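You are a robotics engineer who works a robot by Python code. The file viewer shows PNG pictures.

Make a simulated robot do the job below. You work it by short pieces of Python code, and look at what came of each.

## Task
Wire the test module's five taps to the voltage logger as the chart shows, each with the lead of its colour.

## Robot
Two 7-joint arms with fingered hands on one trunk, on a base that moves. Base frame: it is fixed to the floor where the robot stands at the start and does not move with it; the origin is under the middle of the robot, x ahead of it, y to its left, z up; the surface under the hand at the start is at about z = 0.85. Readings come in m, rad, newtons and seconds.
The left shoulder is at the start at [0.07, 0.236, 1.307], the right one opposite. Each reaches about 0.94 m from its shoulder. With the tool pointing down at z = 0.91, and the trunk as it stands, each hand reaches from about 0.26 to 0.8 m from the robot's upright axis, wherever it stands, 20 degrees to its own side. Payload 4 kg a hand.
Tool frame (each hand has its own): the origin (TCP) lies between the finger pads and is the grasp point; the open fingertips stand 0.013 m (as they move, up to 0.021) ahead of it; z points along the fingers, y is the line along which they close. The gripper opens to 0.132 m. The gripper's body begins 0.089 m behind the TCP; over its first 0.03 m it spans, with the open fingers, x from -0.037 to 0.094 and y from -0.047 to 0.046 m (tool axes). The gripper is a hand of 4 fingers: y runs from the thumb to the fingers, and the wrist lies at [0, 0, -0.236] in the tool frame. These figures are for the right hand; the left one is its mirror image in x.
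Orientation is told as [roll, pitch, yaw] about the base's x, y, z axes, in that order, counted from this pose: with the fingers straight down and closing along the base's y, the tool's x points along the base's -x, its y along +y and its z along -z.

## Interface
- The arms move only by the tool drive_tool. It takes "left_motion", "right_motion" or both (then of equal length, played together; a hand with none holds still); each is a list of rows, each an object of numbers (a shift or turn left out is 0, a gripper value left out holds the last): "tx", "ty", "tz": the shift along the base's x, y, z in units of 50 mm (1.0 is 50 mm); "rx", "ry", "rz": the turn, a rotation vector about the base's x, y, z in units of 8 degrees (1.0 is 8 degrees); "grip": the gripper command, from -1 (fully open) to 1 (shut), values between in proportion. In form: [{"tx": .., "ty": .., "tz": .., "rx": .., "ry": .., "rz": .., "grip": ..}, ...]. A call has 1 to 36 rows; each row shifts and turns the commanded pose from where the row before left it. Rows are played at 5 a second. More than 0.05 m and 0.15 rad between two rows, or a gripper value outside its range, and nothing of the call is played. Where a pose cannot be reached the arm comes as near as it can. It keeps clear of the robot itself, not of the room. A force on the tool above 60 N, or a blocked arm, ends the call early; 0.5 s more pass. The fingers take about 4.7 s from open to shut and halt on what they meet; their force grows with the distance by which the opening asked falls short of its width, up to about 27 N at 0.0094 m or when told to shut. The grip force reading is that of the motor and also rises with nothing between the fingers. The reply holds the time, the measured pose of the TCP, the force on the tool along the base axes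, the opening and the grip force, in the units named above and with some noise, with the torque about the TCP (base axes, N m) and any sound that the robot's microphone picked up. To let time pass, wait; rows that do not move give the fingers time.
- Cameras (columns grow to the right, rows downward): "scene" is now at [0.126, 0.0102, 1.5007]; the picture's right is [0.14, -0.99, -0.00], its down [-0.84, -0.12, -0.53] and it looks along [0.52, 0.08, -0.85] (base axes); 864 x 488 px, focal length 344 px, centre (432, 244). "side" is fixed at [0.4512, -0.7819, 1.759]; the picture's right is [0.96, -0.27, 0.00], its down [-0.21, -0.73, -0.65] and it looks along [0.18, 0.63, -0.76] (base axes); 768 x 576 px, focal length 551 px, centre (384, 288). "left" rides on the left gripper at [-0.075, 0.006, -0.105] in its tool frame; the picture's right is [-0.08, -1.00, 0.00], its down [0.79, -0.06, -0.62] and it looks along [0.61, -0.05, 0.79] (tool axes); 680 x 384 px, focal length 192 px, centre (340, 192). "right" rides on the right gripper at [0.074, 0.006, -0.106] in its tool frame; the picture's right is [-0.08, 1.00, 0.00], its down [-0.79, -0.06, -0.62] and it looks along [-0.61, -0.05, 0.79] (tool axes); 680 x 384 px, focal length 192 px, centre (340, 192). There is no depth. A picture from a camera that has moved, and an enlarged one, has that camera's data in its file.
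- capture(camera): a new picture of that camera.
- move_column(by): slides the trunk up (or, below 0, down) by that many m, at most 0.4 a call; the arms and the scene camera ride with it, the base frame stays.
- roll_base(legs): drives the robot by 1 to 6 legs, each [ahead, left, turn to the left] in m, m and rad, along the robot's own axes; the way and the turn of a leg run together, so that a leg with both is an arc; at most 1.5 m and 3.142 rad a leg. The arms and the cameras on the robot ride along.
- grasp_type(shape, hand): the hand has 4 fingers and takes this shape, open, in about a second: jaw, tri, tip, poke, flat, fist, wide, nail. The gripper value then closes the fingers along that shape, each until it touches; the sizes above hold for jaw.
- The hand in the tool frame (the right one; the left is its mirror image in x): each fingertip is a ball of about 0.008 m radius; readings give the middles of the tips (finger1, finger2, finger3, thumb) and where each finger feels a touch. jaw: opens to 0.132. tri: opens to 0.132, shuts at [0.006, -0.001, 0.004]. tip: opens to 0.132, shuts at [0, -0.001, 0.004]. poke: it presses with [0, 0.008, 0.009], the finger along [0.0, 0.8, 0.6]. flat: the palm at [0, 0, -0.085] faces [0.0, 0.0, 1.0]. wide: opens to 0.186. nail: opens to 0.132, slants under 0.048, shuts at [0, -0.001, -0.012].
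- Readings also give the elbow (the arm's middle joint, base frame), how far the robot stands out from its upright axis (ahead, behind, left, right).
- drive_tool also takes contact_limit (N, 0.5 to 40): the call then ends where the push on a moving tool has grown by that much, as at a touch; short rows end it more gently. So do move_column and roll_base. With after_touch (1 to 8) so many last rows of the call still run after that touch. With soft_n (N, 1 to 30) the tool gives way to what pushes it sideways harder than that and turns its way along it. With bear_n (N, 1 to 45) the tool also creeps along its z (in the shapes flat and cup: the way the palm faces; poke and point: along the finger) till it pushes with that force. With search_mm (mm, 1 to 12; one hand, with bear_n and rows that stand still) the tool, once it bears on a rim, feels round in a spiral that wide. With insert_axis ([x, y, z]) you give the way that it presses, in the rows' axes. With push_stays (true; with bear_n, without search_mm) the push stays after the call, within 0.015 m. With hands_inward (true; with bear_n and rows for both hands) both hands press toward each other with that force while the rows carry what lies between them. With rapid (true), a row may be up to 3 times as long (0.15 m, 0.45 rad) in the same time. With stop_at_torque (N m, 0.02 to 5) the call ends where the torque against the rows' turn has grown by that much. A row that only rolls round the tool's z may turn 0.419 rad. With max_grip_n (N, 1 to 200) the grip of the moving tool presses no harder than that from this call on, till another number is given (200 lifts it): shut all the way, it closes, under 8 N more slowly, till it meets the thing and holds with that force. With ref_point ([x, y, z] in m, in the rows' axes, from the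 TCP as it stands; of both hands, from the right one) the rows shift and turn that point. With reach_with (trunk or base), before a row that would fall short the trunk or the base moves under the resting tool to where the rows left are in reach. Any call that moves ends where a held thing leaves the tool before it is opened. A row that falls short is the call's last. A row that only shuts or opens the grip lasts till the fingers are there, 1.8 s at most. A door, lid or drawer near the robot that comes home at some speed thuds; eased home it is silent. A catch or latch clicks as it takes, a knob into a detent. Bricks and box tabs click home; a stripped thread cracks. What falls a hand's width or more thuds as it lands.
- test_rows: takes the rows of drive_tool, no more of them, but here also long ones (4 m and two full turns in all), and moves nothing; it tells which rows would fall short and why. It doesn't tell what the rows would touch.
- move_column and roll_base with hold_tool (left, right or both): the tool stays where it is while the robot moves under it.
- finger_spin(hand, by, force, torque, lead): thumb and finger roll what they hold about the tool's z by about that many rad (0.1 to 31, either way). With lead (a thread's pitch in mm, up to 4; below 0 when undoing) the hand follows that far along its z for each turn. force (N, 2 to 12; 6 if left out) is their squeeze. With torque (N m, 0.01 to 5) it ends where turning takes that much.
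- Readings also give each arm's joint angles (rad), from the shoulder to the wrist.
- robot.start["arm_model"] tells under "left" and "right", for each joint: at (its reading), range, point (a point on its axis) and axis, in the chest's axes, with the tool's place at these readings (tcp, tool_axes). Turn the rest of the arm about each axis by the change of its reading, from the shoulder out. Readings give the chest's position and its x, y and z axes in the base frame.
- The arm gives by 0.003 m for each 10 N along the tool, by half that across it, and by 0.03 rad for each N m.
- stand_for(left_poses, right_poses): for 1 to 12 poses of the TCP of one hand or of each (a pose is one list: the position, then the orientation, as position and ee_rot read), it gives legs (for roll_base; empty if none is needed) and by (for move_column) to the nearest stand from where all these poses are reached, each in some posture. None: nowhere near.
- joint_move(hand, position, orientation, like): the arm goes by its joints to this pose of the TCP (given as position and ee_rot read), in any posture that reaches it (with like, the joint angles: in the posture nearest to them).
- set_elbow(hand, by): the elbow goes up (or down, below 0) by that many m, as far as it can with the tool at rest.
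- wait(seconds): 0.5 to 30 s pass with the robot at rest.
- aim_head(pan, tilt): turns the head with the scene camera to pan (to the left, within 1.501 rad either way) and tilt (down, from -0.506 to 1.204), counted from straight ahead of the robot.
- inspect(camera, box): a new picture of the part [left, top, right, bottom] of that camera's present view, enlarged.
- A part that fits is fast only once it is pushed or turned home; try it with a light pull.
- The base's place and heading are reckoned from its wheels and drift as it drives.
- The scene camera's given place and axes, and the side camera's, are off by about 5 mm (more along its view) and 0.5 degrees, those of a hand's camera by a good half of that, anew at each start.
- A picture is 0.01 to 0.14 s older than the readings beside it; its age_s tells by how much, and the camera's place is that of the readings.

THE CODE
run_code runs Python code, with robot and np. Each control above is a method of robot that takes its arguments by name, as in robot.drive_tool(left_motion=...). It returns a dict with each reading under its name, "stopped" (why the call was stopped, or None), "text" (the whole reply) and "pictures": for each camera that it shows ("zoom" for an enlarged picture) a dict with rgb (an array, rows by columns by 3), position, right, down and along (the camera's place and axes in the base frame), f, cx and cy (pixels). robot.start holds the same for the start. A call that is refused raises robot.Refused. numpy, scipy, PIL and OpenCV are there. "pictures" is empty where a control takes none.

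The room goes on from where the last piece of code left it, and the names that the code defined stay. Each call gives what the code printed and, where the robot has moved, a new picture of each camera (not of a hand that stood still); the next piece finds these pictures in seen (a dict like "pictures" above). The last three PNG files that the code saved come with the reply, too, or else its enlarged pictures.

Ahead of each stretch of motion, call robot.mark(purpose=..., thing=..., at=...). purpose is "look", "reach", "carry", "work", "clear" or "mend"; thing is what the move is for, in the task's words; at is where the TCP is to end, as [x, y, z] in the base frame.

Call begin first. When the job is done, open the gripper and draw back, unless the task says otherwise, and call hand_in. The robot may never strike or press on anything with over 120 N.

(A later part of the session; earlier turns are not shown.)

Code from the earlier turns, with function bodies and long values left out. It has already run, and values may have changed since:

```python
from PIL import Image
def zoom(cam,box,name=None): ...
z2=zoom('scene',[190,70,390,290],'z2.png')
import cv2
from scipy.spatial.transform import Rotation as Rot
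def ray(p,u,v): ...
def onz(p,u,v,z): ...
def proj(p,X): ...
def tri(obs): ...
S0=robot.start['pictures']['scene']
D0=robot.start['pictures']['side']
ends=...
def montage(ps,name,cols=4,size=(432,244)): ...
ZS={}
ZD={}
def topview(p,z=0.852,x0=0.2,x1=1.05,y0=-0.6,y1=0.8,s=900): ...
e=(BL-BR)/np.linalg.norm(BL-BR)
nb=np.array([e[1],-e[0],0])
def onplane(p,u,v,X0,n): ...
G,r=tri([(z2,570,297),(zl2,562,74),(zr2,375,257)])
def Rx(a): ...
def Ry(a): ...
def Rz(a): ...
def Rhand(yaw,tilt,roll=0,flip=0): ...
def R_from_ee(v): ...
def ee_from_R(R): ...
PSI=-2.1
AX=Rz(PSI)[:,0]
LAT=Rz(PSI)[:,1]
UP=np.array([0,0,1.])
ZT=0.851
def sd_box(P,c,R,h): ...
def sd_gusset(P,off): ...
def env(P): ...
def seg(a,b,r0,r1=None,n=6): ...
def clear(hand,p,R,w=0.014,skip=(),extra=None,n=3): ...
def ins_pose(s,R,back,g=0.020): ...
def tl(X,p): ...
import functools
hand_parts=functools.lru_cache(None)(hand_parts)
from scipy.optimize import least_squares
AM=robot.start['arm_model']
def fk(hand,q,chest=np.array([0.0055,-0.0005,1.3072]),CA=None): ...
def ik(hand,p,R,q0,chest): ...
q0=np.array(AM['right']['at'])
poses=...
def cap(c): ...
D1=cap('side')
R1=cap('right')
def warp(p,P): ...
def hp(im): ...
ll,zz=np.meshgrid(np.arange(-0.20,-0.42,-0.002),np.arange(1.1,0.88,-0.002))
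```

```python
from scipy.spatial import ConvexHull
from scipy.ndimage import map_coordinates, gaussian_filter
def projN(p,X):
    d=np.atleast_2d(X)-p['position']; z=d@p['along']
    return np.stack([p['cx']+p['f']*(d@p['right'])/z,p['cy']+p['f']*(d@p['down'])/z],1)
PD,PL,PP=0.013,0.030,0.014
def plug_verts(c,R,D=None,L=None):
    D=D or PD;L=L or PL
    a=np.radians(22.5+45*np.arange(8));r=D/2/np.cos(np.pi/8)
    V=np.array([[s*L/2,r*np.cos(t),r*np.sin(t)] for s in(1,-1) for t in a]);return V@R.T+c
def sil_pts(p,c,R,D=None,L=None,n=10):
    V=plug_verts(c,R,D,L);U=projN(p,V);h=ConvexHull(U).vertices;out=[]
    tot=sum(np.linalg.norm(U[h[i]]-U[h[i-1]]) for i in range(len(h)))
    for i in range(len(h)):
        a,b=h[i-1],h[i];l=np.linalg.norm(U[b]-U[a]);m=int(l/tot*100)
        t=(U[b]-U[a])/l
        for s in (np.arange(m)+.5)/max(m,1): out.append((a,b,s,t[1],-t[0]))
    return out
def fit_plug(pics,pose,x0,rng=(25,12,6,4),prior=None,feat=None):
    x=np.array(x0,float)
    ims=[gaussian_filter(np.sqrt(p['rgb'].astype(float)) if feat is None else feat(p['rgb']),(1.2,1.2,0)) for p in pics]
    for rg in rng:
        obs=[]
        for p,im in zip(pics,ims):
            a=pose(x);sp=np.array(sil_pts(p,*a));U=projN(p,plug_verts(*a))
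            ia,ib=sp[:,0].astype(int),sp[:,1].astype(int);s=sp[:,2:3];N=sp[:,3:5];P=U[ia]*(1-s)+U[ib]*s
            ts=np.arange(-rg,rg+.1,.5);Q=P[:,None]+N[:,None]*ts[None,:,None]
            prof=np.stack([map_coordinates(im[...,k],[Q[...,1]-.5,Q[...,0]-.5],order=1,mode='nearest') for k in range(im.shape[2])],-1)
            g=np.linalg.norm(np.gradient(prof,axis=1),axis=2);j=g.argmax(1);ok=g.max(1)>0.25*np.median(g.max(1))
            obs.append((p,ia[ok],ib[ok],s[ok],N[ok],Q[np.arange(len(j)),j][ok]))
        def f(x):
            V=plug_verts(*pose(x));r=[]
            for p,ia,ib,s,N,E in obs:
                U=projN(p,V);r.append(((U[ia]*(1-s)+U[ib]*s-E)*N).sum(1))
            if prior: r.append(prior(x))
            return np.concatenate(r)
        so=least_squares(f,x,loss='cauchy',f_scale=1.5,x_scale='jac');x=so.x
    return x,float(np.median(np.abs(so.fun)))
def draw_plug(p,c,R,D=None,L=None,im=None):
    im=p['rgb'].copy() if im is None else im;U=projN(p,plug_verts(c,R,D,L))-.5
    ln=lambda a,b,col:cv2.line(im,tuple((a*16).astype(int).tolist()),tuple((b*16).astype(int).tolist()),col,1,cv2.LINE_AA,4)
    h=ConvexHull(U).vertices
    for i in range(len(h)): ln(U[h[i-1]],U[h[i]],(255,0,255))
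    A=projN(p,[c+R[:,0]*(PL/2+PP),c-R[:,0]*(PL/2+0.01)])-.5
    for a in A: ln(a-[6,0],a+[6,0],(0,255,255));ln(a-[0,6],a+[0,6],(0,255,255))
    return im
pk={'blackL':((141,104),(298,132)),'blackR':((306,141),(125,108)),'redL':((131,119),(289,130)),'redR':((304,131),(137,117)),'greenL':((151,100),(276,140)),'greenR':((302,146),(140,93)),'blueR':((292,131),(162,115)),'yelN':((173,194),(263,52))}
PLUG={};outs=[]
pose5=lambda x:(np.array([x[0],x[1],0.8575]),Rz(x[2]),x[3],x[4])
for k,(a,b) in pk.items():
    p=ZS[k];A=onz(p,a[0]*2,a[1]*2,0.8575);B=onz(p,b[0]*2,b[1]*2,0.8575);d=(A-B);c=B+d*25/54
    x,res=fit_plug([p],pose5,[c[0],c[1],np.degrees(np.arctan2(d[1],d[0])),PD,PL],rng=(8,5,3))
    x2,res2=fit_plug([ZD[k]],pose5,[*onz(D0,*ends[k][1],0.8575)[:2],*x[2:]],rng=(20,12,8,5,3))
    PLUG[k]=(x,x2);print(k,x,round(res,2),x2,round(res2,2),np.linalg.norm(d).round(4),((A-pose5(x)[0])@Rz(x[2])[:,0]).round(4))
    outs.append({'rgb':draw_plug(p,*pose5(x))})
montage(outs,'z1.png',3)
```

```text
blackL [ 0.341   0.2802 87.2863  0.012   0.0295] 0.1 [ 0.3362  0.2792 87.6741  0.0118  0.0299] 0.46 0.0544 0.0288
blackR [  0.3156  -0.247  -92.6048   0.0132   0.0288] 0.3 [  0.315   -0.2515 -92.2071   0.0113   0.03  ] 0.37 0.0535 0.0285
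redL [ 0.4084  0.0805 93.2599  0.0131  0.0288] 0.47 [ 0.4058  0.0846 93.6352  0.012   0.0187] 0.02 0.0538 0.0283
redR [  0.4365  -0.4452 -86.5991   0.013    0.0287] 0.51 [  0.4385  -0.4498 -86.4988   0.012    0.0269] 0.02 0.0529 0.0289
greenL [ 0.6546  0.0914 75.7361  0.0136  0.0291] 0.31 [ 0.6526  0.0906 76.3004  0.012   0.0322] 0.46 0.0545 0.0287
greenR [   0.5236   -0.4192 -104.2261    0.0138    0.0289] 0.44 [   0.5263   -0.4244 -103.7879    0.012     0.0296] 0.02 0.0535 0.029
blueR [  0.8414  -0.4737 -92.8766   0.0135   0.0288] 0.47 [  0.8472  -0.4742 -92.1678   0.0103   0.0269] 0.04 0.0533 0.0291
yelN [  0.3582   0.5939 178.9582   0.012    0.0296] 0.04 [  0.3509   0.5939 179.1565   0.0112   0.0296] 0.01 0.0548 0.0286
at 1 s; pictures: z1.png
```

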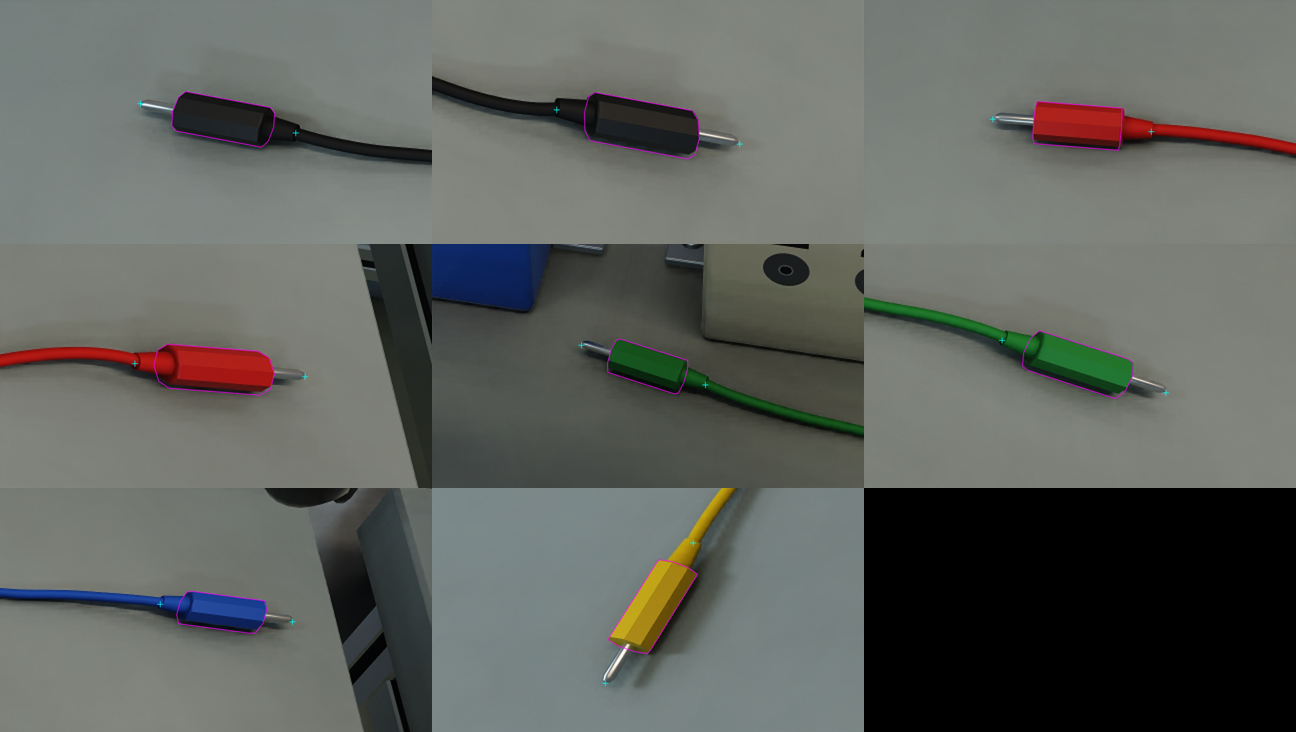

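```python
PD,PL=0.012,0.030
from scipy.interpolate import PchipInterpolator
from scipy.spatial.transform import Slerp
ST=dict(r) if isinstance(r,dict) else {}
ST=dict(robot.start); ST.update({'left_position':[0.5331,0.1728,1.1357],'right_position':[0.5301,-0.1816,1.1886]})
def upd(r):
    ST.update({k:v for k,v in r.items() if k!='pictures'});return r
def pose(h): return np.array(ST[h+'_position']),R_from_ee(ST[h+'_ee_rot'])
def gval(w): return float(np.clip(1-w/0.066,-1,1))
def plan(h,wps,w=None,step=0.04,astep=0.125,start=None,nmin=1):
    p0,R0_=start or pose(h)
    P=[p0]+[np.array(a,float) for a,b in wps];RR=[R0_]
    for a,b in wps: RR.append(RR[-1] if b is None else b)
    c=[0]
    for i in range(1,len(P)):
        c.append(c[-1]+max(np.linalg.norm(P[i]-P[i-1])/step,Rot.from_matrix(RR[i]@RR[i-1].T).magnitude()/astep,1e-3))
    fp=PchipInterpolator(c,np.array(P));fr=Slerp(c,Rot.from_matrix(RR))
    n=max(nmin,int(np.ceil(c[-1]))+(2 if c[-1]>1.5 else 0))
    while True:
        v=np.minimum(np.minimum((np.arange(n)+1)/2.5,(n-np.arange(n))/3.),1);s=np.clip(np.r_[0,np.cumsum(v)]/v.sum()*c[-1],0,c[-1])
        Q=fp(s);O=fr(s);dq=np.diff(Q,axis=0);dr=(O[1:]*O[:-1].inv()).as_rotvec()
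        if np.linalg.norm(dq,axis=1).max()<0.049 and np.linalg.norm(dr,axis=1).max()<0.147: break
        n+=1
    rows=[dict(zip(['tx','ty','tz','rx','ry','rz'],map(float,np.r_[a/0.05,np.degrees(b)/8]))) for a,b in zip(dq,dr)]
    if w is not None:
        for x in rows: x['grip']=gval(w)
    return rows,Q,O.as_matrix()
def show(h):
    print(h,'pos',ST[h+'_position'],'rot',ST[h+'_ee_rot'],'F',ST[h+'_contact_force'],'w',ST[h+'_gripper_width'],'fF',ST[h+'_finger_force'],'q',ST[h+'_joint angles'],'stopped',ST['stopped'],'t',ST['time_s'])
def pathclear(h,Q,O,w=0.014): return min((clear(h,q,o,w)[0],i) for i,(q,o) in enumerate(zip(Q,O)))
def extra(r):
    std=set(robot.start.keys())
    for k in r:
        if k not in std: print('  *',k,r[k])
def go(h,wps,w=None,step=0.04,astep=0.125,nmin=1,**kw):
    rows,Q,O=plan(h,wps,w,step,astep,nmin=nmin)
    for i in range(0,len(rows),36):
        r=upd(robot.drive_tool(**{h+'_motion':rows[i:i+36]},**kw));extra(r)
        if r['stopped']: break
    show(h);p,R=pose(h);print('  err mm',((p-Q[-1])*1000).round(1),'deg',np.degrees(Rot.from_matrix(R@O[-1].T).as_rotvec()).round(2))
    return r
def test(h,wps,w=0.014,**kw):
    rows,Q,O=plan(h,wps,**kw);print(len(rows),pathclear(h,Q,O,w),robot.test_rows(**{h+'_motion':rows[:36]})['text'][:400])
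robot.mark(purpose='reach',thing='yellow lead',at=[0.37,0.43,1.17])
wl=[([0.47,0.22,1.17],None),([0.37,0.43,1.17],None)]
test('left',wl,0.132)
r=go('left',wl)
robot.mark(purpose='reach',thing='black lead',at=[0.316,-0.247,0.863])
r=upd(robot.roll_base(legs=[[0,0.15,0]]));print(r['text'])
```

```text
10 ((25.9, 'spare', 'board'), 0) left hand would fall short: row 8, 9, 10 (row 8: joint 3, 5 at its end (1 is at the shoulder); short by 0.024 m and 0.0 rad; another posture of the arm reaches the last pose; with reach_with the robot looks for a place from which the rows are in reach)
left fingertips at the last pose, as now bent (base frame): [[0.391, 0.504, 1.165], [0.368, 0.504, 1.165], [0.345, 0.504, 1.165], [0.368, 0.354, 1.
  * left hand out of reach, approached as far as the arm can row 8 (row 8: joint 3, 5 at its end (1 is at the shoulder); short by 0.025 m and 0.0 rad)
  * left joints allow a turn about the tool's z of [0.698, -5.236]
left pos [0.3857, 0.3648, 1.1711] rot [0.0, 0.003, 0.001] F [0.3, -0.2, 0.3] w 0.1319 fF 0.1 q [2.889, 1.049, -2.559, 2.217, -1.466, 0.565, -2.246] stopped None t 3.7
  err mm [ 15.7 -65.2   1.1] deg [-0.  0. -0.]
time_s: 5.6
left_position: [0.3822, 0.5233, 1.1704]
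left_ee_rot: [-0.002, 0.001, 0.009]
left_contact_force: [0.0, -0.2, 0.2]
left_torque: [-0.05, 0.01, 0.02]
left_gripper_width: 0.1319
left_finger_force: 0.1
left_shape: jaw
left_fingertips: [[-0.0228, 0.0734, 0.005], [-0.0001, 0.074, 0.0051], [0.0239, 0.0748, 0.0047], [-0.0001, -0.0754, 0.0039]]
left_joint angles: [2.889, 1.049, -2.559, 2.217, -1.466, 0.565, -2.246]
left_elbow: [0.1389, 0.6825, 1.4814]
right_position: [0.53, -0.0197, 1.1884]
right_ee_rot: [-0.003, 0.001, 0.008]
right_contact_force: [0.3, -0.3, -1.2]
right_torque: [-0.02, -0.01, -0.02]
right_gripper_width: 0.1316
right_finger_force: 0.1
right_shape: tip
right_fingertips: [[0.0233, 0.1018, -0.0113], [-0.0001, 0.0738, 0.0048], [-0.0223, 0.1019, -0.0118], [0.0001, -0.0759, 0.0039]]
right_joint angles: [2.271, 0.529, -1.99, 1.707, -1.463, 0.579, 1.082]
right_elbow: [0.324, -0.2288, 1.4983]
trunk travel left (down, up): [-0.786, 0.154]
robot x, y, heading: [-0.0007, 0.1514, 0.006]
stands out: [0.583, 0.288, 0.615, 0.462]
chest position: [0.0037, 0.1564, 1.3066]
chest axes: [[1.0, 0.0088, -0.003], [-0.0088, 1.0, -0.0021], [0.003, 0.0021, 1.0]]
head pan, tilt: [0.143, 1.009]
at 6 s; pictures: scene, right, left, side
```

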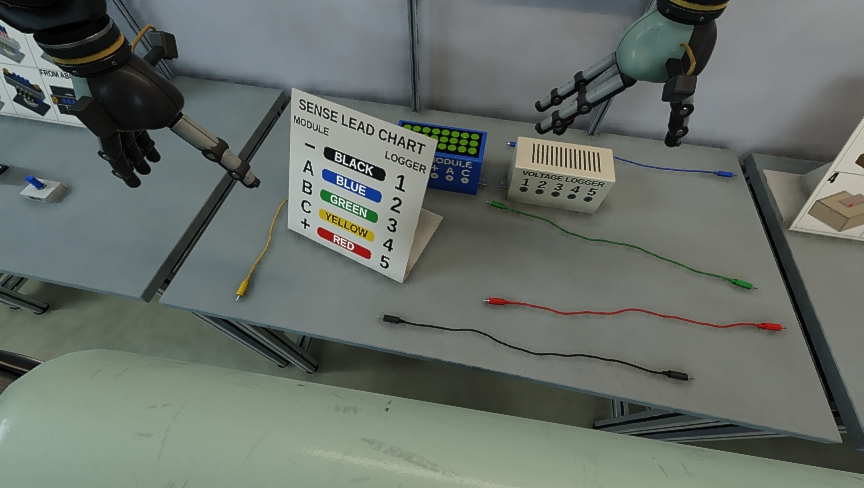

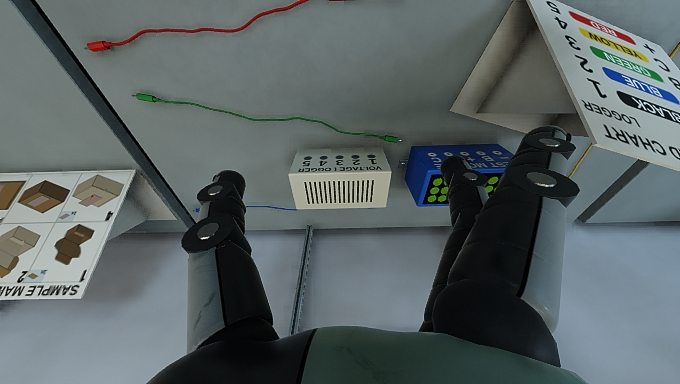

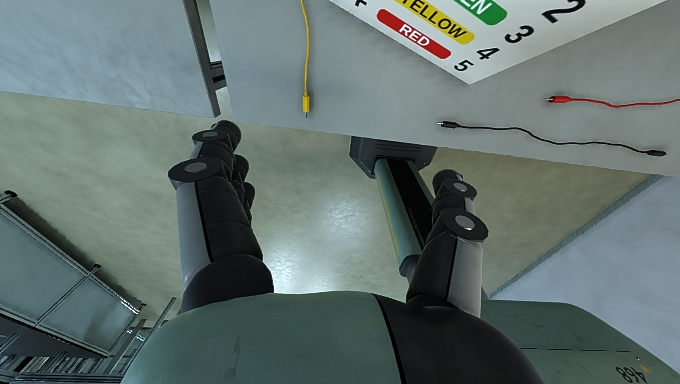

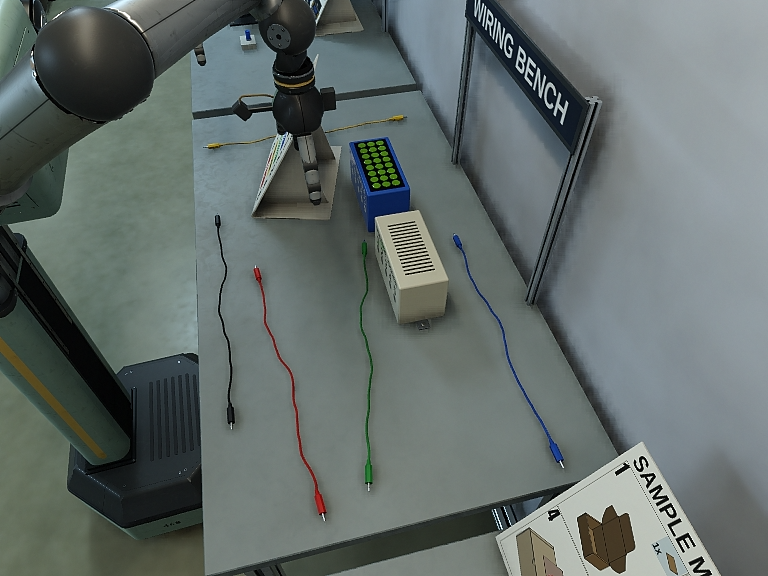

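```python
S2=seen['scene'];R2=seen['right']
g1=zoom('side',[240,110,400,230],'z1.png');g2=zoom('right',[400,20,630,150],'z2.png');g3=zoom('right',[285,130,455,226],'z3.png')
def zoom_at(cam,pic,X,half):
    u,v=proj(pic,X);H,W=pic['rgb'].shape[:2];hv=half*H/W
    u=np.clip(u,half,W-half);v=np.clip(v,hv,H-hv)
    return zoom(cam,[int(round(u-half)),int(round(v-hv)),int(round(u+half)),int(round(v+hv))])
pose3=lambda x:(np.array([x[0],x[1],ZT+0.006]),Rz(x[2]))
for k in ['blackR','blackL','redL','greenR','greenL']:
    x=PLUG[k][0];p=zoom_at('scene',S2,[x[0],x[1],0.857],36)
    print(k,x[:3],fit_plug([p],pose3,x[:3],rng=(25,15,8,4)))
def pick_pose(c,yaw,tilt,up=0.0,g=0.018,tipz=0.005):
    R=Rhand(yaw,tilt);ball=np.array([c[0],c[1],ZT+0.008+up])-Rz(yaw)[:,0]*(g-0.015)
    return ball-R[:,2]*tipz,R
cB=np.array([0.3155,-0.249,0.857])
pp,Rp=pick_pose(cB,-92.5,16,up=0.04)
test('right',[(pp+[0.04,0.03,0.1],Rhand(-75,16)),(pp,Rp)])
```

```text
blackR [  0.3156  -0.247  -92.6048] (array([  0.3147,  -0.2461, -92.5074]), 0.25408075391601415)
blackL [ 0.341   0.2802 87.2863] (array([ 0.3384,  0.2796, 87.4796]), 0.9856952614315071)
redL [ 0.4084  0.0805 93.2599] (array([ 0.4078,  0.0801, 92.9166]), 0.3585151259453789)
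greenR [   0.5236   -0.4192 -104.2261] (array([   0.523 ,   -0.419 , -104.4323]), 0.30571403742297204)
greenL [ 0.6546  0.0914 75.7361] (array([ 0.6541,  0.0907, 75.6852]), 0.24634339190574941)
16 ((41.0, 'finger', 'table'), 16) every row is in reach
right fingertips at the last pose, as now bent (base frame): [[0.418, -0.226, 0.909], [0.389, -0.252, 0.899], [0.416, -0.27, 0.922], [0.239, -0.245, 0.9]]
at 6 s; pictures: scene, side, z1.png, z2.png, z3.png
```

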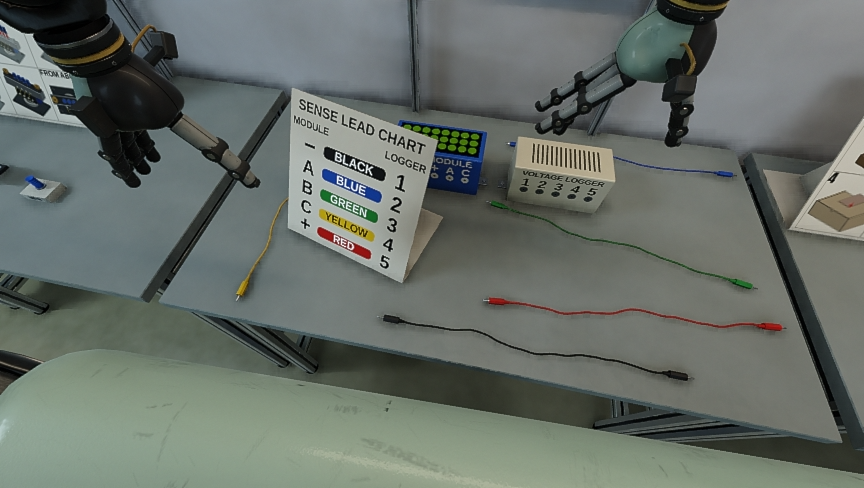

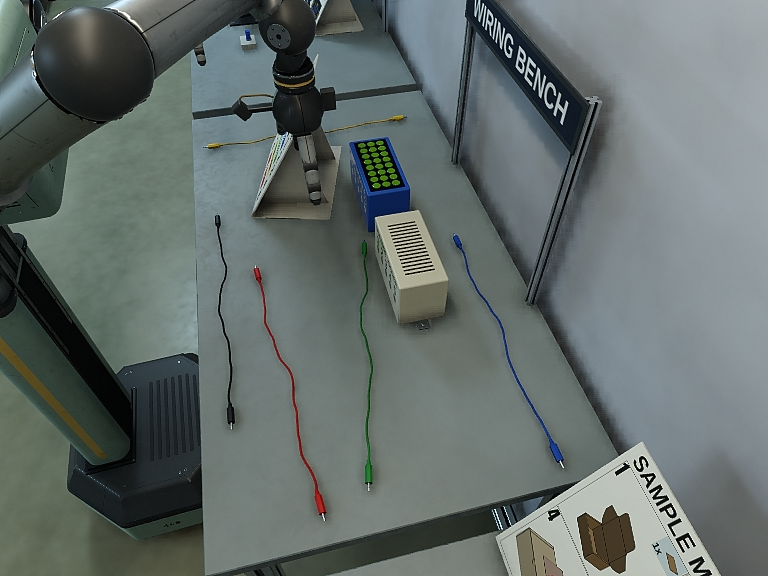

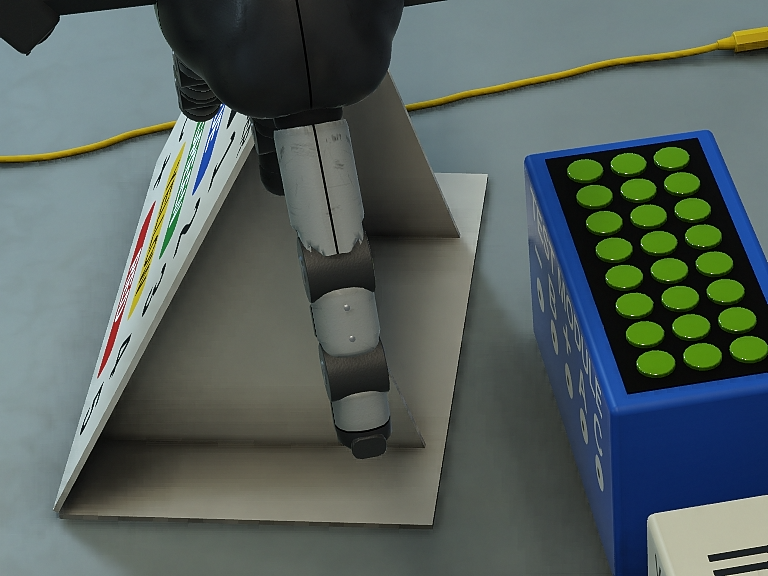

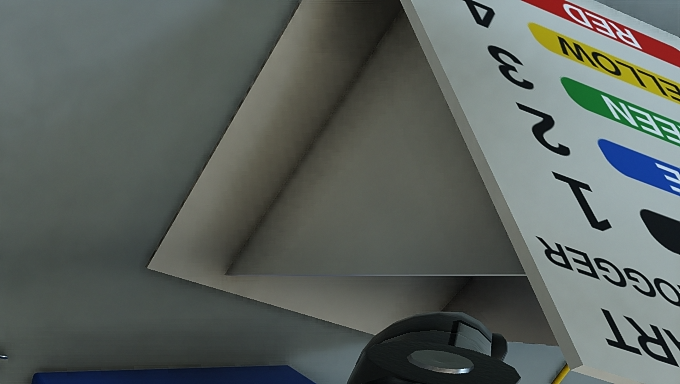

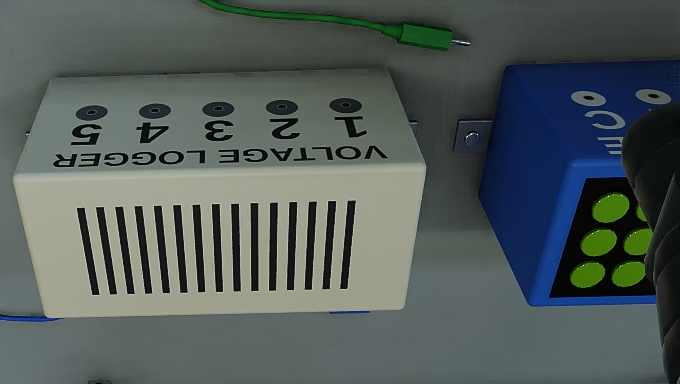

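```python
Gs=onz(g1,425,447,0.858);Gs2=onz(g1,459,237,0.860);print(Gs,Gs2,tri([(g1,425,447),(z2,570,297),(g2,226,274)]))
for X0,uv in[(Gs,(391,376)),(Gs2,(388,72))]:
    X=onplane(g1,*uv,X0,e);print(X,(X-X0)@nb,(X-X0)[2])
_go=go
def go(h,wps,w=None,step=0.04,astep=0.125,nmin=1,check=True,**kw):
    if check:
        rows,Q,O=plan(h,wps,w,step,astep,nmin=nmin)
        if len(rows)>36: rows=plan(h,wps,w,0.048,0.145)[0][:36]
        t=robot.test_rows(**{h+'_motion':rows})['text']
        if 'every row is in reach' not in t: raise RuntimeError(t)
    return _go(h,wps,w,step,astep,nmin,**kw)
robot.mark(purpose='reach',thing='black lead, first plug',at=[0.316,-0.247,0.863])
r=go('right',[(pp+[0.04,0.03,0.1],Rhand(-75,16)),(pp,Rp)],w=0.024)
print(r['right_fingertips'])
H1=r['pictures']['right']
h1=zoom_at('right',H1,cB,56);Image.fromarray(h1['rgb']).save('z1.png')
```

```text
[0.6066 0.2694 0.858 ] [0.6623 0.4375 0.86  ] (array([0.6033, 0.2709, 0.8588]), [0.003716275577173241, 0.0028859403048965876, 0.006068747835167957])
[0.5936 0.2738 0.9041] -0.013709075260834232 0.04608617690292516
[0.633  0.4473 0.9647] -0.030875615456010978 0.10471577791148423
  * right joints allow a turn about the tool's z of [0.175, -5.76]
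right pos [0.3148, -0.2499, 0.9045] rot [-0.002, -0.283, -1.613] F [0.7, 0.6, 0.2] w 0.0234 fF 0.1 q [1.96, 1.168, -2.475, 2.358, -1.339, -0.377, 2.763] stopped None t 10.0
  err mm [-0.9 -5.3  0.7] deg [-0.21  0.12  0.05]
[[0.0232, 0.098, -0.008], [0.0006, 0.0203, 0.0053], [-0.0226, 0.0974, -0.0074], [0.0004, -0.0223, 0.0037]]
Traceback (most recent call last):
  File "code17", line 15, in <module>
    H1=r['pictures']['right']
       ~~~~~~~~~~~~~^^^^^^^^^
KeyError: 'right'
at 10 s; pictures: scene, right, side
```

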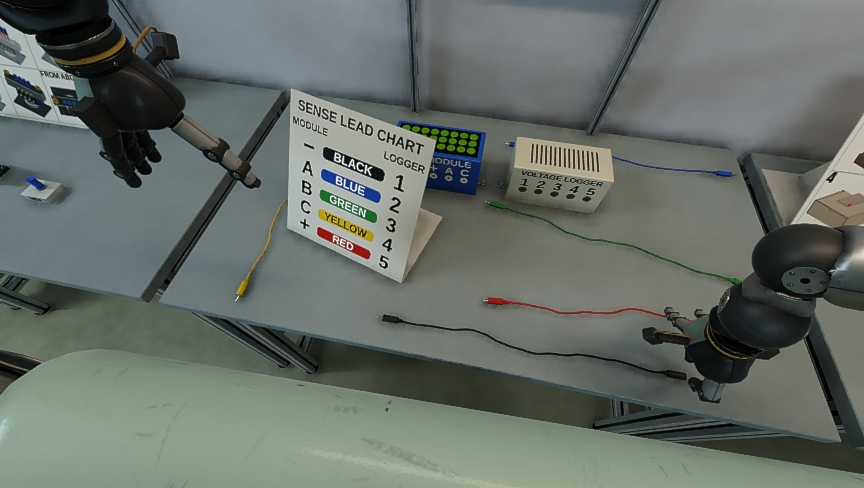

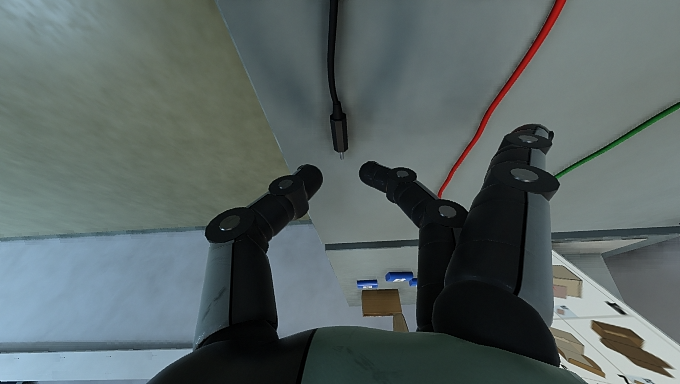

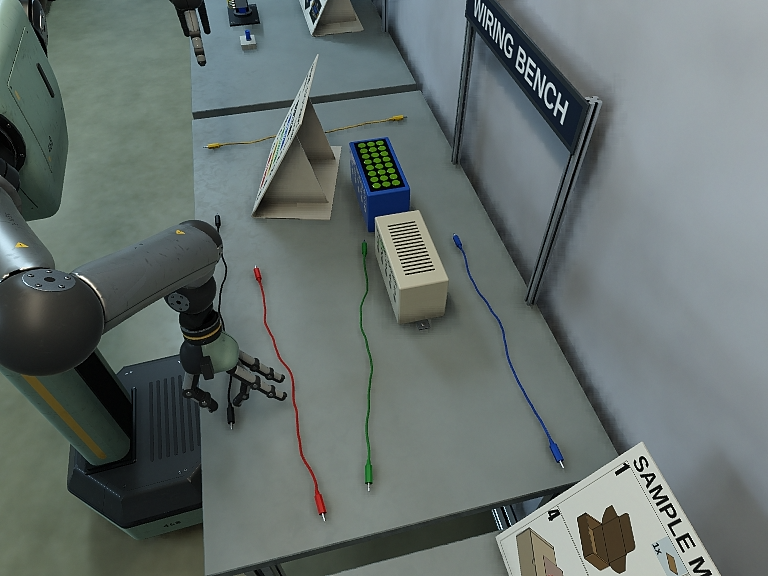

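```python
H1=cap('right')
h1=zoom('right',[280,100,400,168],'z1.png')
h2=zoom('right',[280,140,400,208],'z2.png')
d1=zoom('side',[170,340,298,436],'z3.png')
x,res=fit_plug([h1],pose3,[0.3147,-0.247,-92.5],rng=(30,20,12,6,4));print(x,res)
pose4=lambda x:(np.array(x[:3]),Rz(x[3]))
x4,res=fit_plug([h1],pose4,[x[0],x[1],0.857,x[2]],rng=(6,4,3));print(x4,res)
Image.fromarray(draw_plug(h1,*pose4(x4))).save('z1.png')
p,R=pose('right')
im=h2['rgb'].copy()
for i in(1,3):
    X=p+R@np.array(ST['right_fingertips'][i]);u=proj(h2,X);rr=h2['f']*0.008/((X-h2['position'])@h2['along'])
    cv2.circle(im,(int(u[0]),int(u[1])),int(rr),(255,0,255),1)
Image.fromarray((255*(im/255.)**0.6).astype(np.uint8)).save('z2.png')
print(h1['position'],h2['position'],R.T@(h1['position']-p))
```

```text
[  0.3148  -0.2471 -92.2468] 0.9804211342856104
[  0.3149  -0.246    0.8584 -92.1962] 0.4677645642330046
[ 0.3241 -0.1494  0.9857] [ 0.3241 -0.1494  0.9857] [ 0.0741  0.0048 -0.1061]
at 10 s; pictures: z3.png, z1.png, z2.png
```

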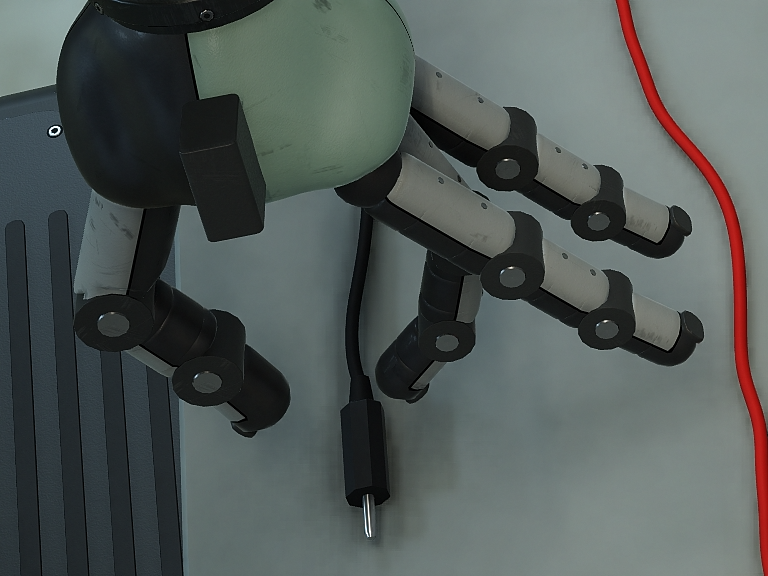

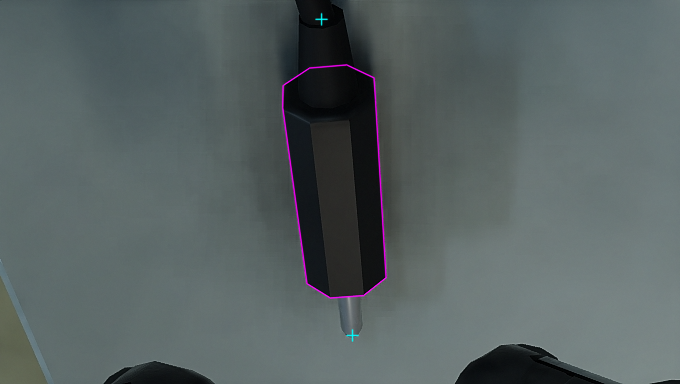

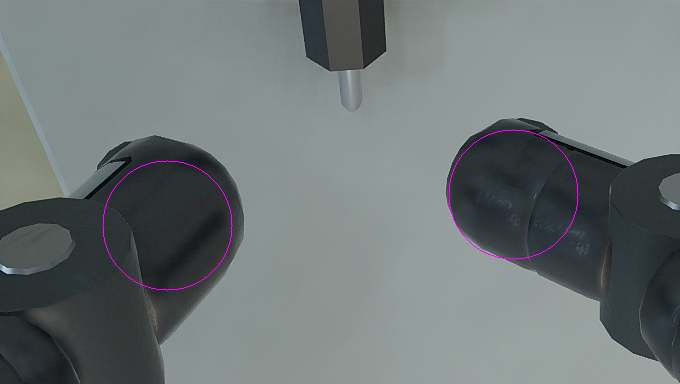

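```python
p,R=pose('right')
for uv in [(231,222),(286,184),(447,211),(403,173)]:
    print(R.T@(onplane(H1,*uv,p+R[:,0]*0.011,R[:,0])-p))
cB=np.array([0.3149,-0.2465,0.857])
pp,Rp=pick_pose(cB,-92.3,16,up=0.006)
r=go('right',[(pp,Rp)],w=0.019,step=0.02)
r=upd(robot.drive_tool(right_motion=[{'tz':-0.001/0.05}]*12,contact_limit=2.5));show('right');print(r['text'])
h1=zoom('right',[280,130,400,198],'z1.png')
d1=zoom('side',[170,355,298,451],'z3.png')
```

```text
[ 0.011  -0.052  -0.0434]
[ 0.011  -0.0319 -0.0147]
[ 0.011   0.0478 -0.044 ]
[ 0.011   0.0368 -0.0112]
  * right joints allow a turn about the tool's z of [0.175, -5.76]
right pos [0.3141, -0.2407, 0.8695] rot [0.004, -0.282, -1.615] F [-0.1, 0.3, 0.2] w 0.0179 fF 0.1 q [1.738, 1.141, -2.344, 2.293, -1.309, -0.463, 2.761] stopped None t 11.3
  err mm [-1.   1.4 -0.3] deg [-0.17 -0.21 -0.17]
right pos [0.3154, -0.2393, 0.8655] rot [0.004, -0.282, -1.615] F [-0.4, -1.1, 2.7] w 0.0185 fF 0.0 q [1.726, 1.138, -2.346, 2.286, -1.299, -0.469, 2.758] stopped stopped in row 6 (right hand): the force on the tool changed by as much as was asked; the commanded pose now lies on the row's line, as far along as the tool got t 12.9
time_s: 12.9
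left_position: [0.3829, 0.5212, 1.171]
left_ee_rot: [-0.001, 0.001, 0.007]
left_contact_force: [-0.2, 0.5, -0.3]
left_torque: [0.01, -0.03, -0.01]
left_gripper_width: 0.1319
left_finger_force: 0.1
left_shape: jaw
left_fingertips: [[-0.0228, 0.0734, 0.005], [-0.0001, 0.074, 0.0051], [0.0239, 0.0748, 0.0047], [-0.0001, -0.0754, 0.0039]]
left_joint angles: [2.883, 1.049, -2.56, 2.215, -1.461, 0.562, -2.244]
left_elbow: [0.1432, 0.684, 1.4846]
right_position: [0.3154, -0.2393, 0.8655]
right_ee_rot: [0.004, -0.282, -1.615]
right_contact_force: [-0.4, -1.1, 2.7]
right_torque: [0.02, 0.05, 0.01]
right_gripper_width: 0.0185
right_finger_force: 0.0
right_shape: tip
right_fingertips: [[0.0234, 0.1029, -0.0124], [0.0001, 0.0163, 0.0056], [-0.023, 0.1023, -0.0107], [0.0006, -0.0182, 0.0038]]
right_touch: [-, -, -, [0.0057, -0.0228, 0.0149]]
right_joint angles: [1.726, 1.138, -2.346, 2.286, -1.299, -0.469, 2.758]
right_elbow: [0.2423, -0.3848, 1.312]
right joints allow a turn about the tool's z of: [0.175, -5.76]
trunk travel left (down, up): [-0.788, 0.152]
robot x, y, heading: [-0.0007, 0.1512, 0.006]
stands out: [0.487, 0.288, 0.612, 0.621]
chest position: [0.0029, 0.1541, 1.3083]
chest axes: [[1.0, 0.0085, -0.0022], [-0.0085, 1.0, -0.0002], [0.0022, 0.0002, 1.0]]
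head pan, tilt: [0.143, 1.009]
stopped in row 6 (right hand): the force on the tool changed by as much as was asked; the commanded pose now lies on the row's line, as far along as the tool got
at 13 s; pictures: scene, right, side, z1.png, z3.png
```

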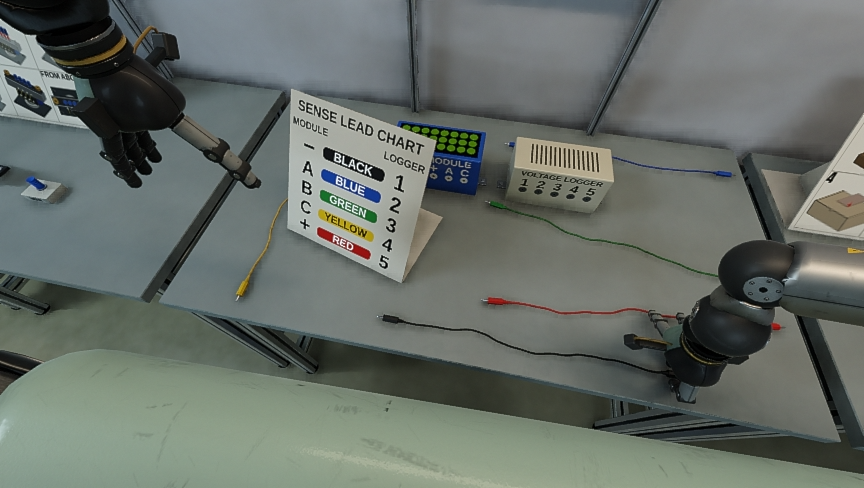

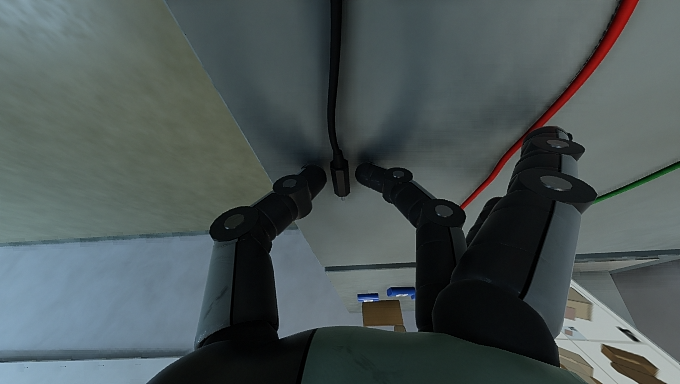

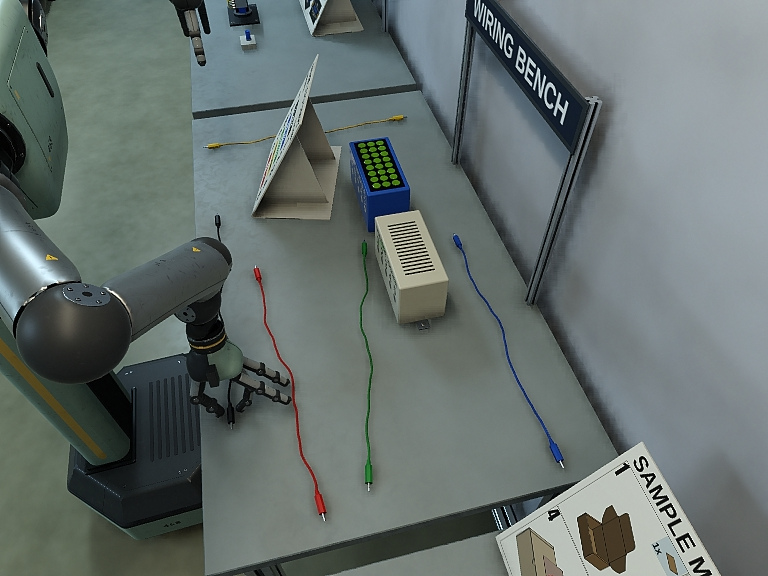

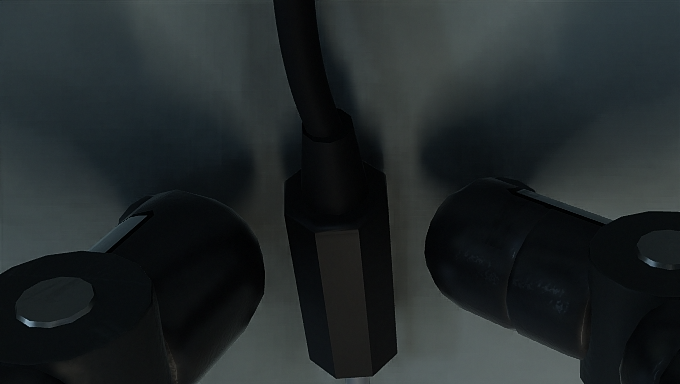

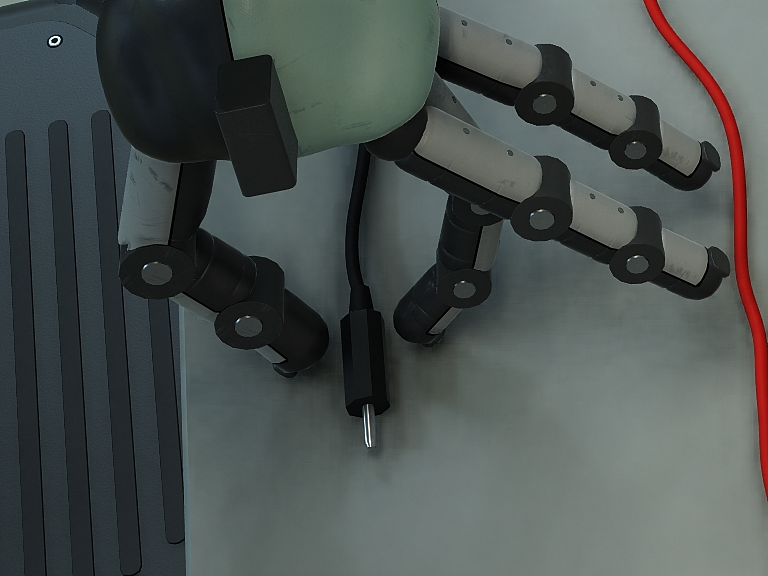

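```python
ZT=0.850
r=upd(robot.drive_tool(right_motion=[{'grip':1.0},{},{}],max_grip_n=14));show('right');extra(r);print(r['right_fingertips'])
def bright(im,g=0.55): return (255*(im/255.)**g).astype(np.uint8)
h1=zoom('right',[283,145,397,209]);Image.fromarray(bright(h1['rgb'])).save('z1.png')
d1=zoom('side',[170,355,298,451],'z3.png')
```

```text
right pos [0.3155, -0.2392, 0.8656] rot [0.004, -0.282, -1.615] F [0.2, 0.1, 2.4] w 0.0051 fF 5.1 q [1.726, 1.138, -2.346, 2.286, -1.299, -0.469, 2.758] stopped None t 14.3
  * left_mean force [0.03, 0.2, 0.04]
  * right_mean force [-0.77, 0.0, 3.06]
  * right_touch [None, [0.0021, 0.0063, 0.0083], None, [0.0009, -0.0065, 0.008]]
  * right joints allow a turn about the tool's z of [0.175, -5.76]
[[0.0222, 0.0942, -0.0056], [0.0002, 0.012, 0.0053], [-0.0228, 0.0973, -0.0067], [-0.0004, -0.0132, 0.0036]]
at 14 s; pictures: scene, right, side, z1.png, z3.png
```

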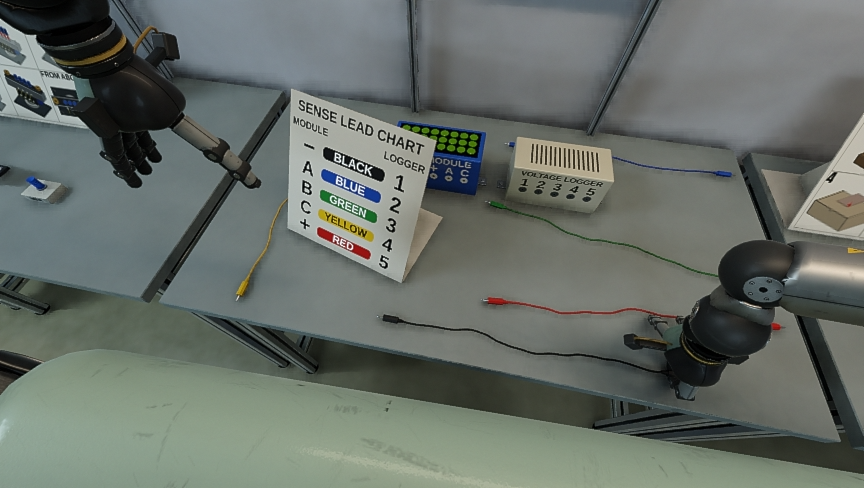

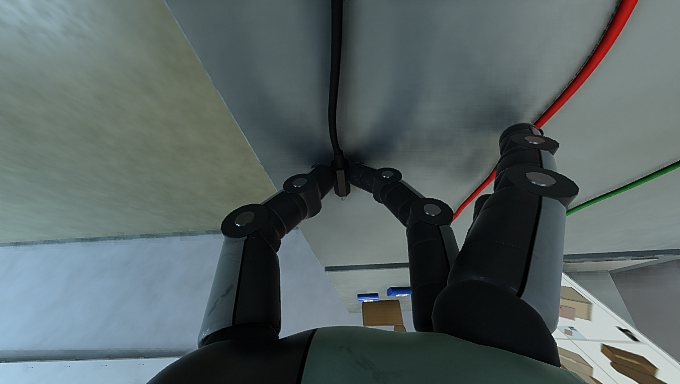

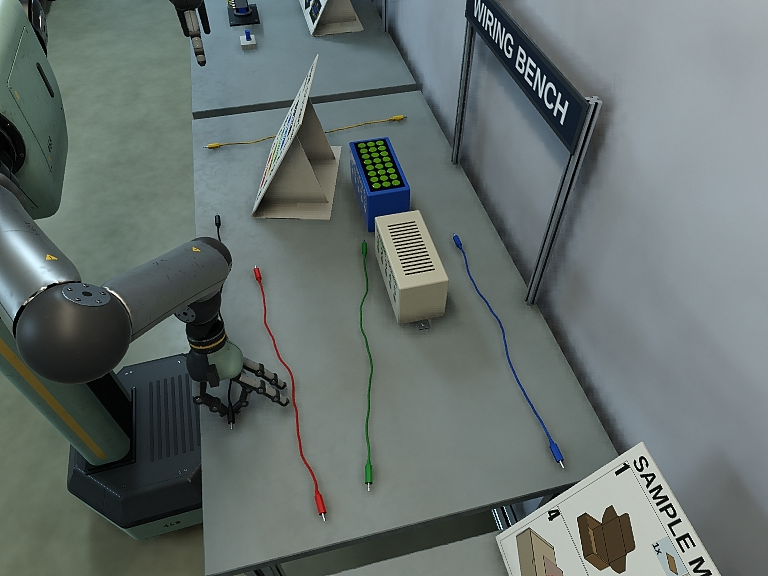

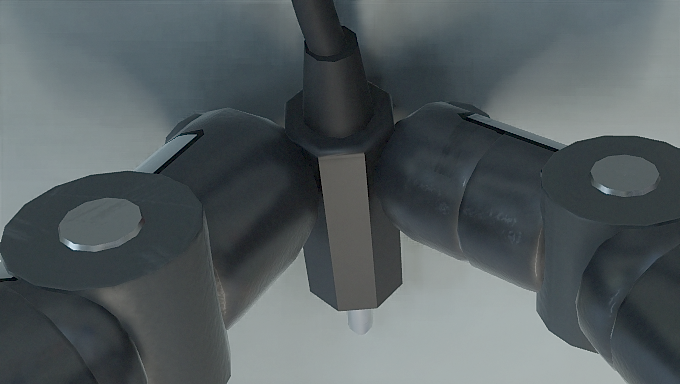

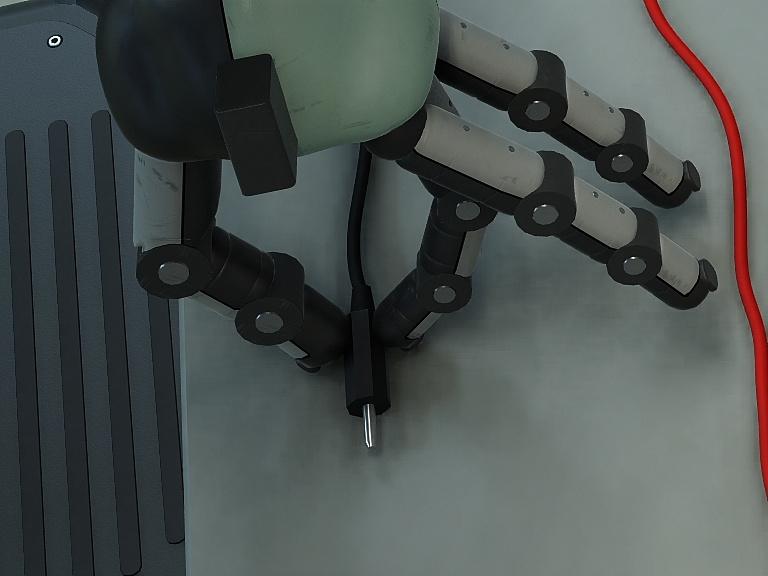

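```python
robot.mark(purpose='carry',thing='black lead to logger 1',at=[0.648,0.035,0.907])
p,R=pose('right')
r=go('right',[(p+[0.005,0.01,0.05],None)],step=0.012);print(r['right_fingertips'])
h2=zoom('right',[283,145,397,209]);Image.fromarray(bright(h2['rgb'])).save('z1.png')
d1=zoom('side',[170,335,298,431],'z3.png')
```

```text
* right joints allow a turn about the tool's z of [0.175, -5.76]
  * stopped in row 4 (right hand) the held thing left the tool; the commanded pose is now the measured one
right pos [0.3175, -0.2341, 0.8961] rot [0.005, -0.278, -1.615] F [-0.5, 0.5, 0.8] w 0.0003 fF 11.2 q [1.789, 1.145, -2.309, 2.346, -1.381, -0.408, 2.813] stopped stopped in row 4 (right hand): the held thing left the tool; the commanded pose is now the measured one t 15.4
  err mm [ -3.   -4.9 -19.5] deg [ 0.23 -0.07  0.02]
[[0.0227, 0.1033, -0.0105], [0.0006, 0.007, 0.0049], [-0.0228, 0.1007, -0.0111], [-0.0002, -0.0088, 0.0033]]
at 15 s; pictures: scene, right, side, z1.png, z3.png
```

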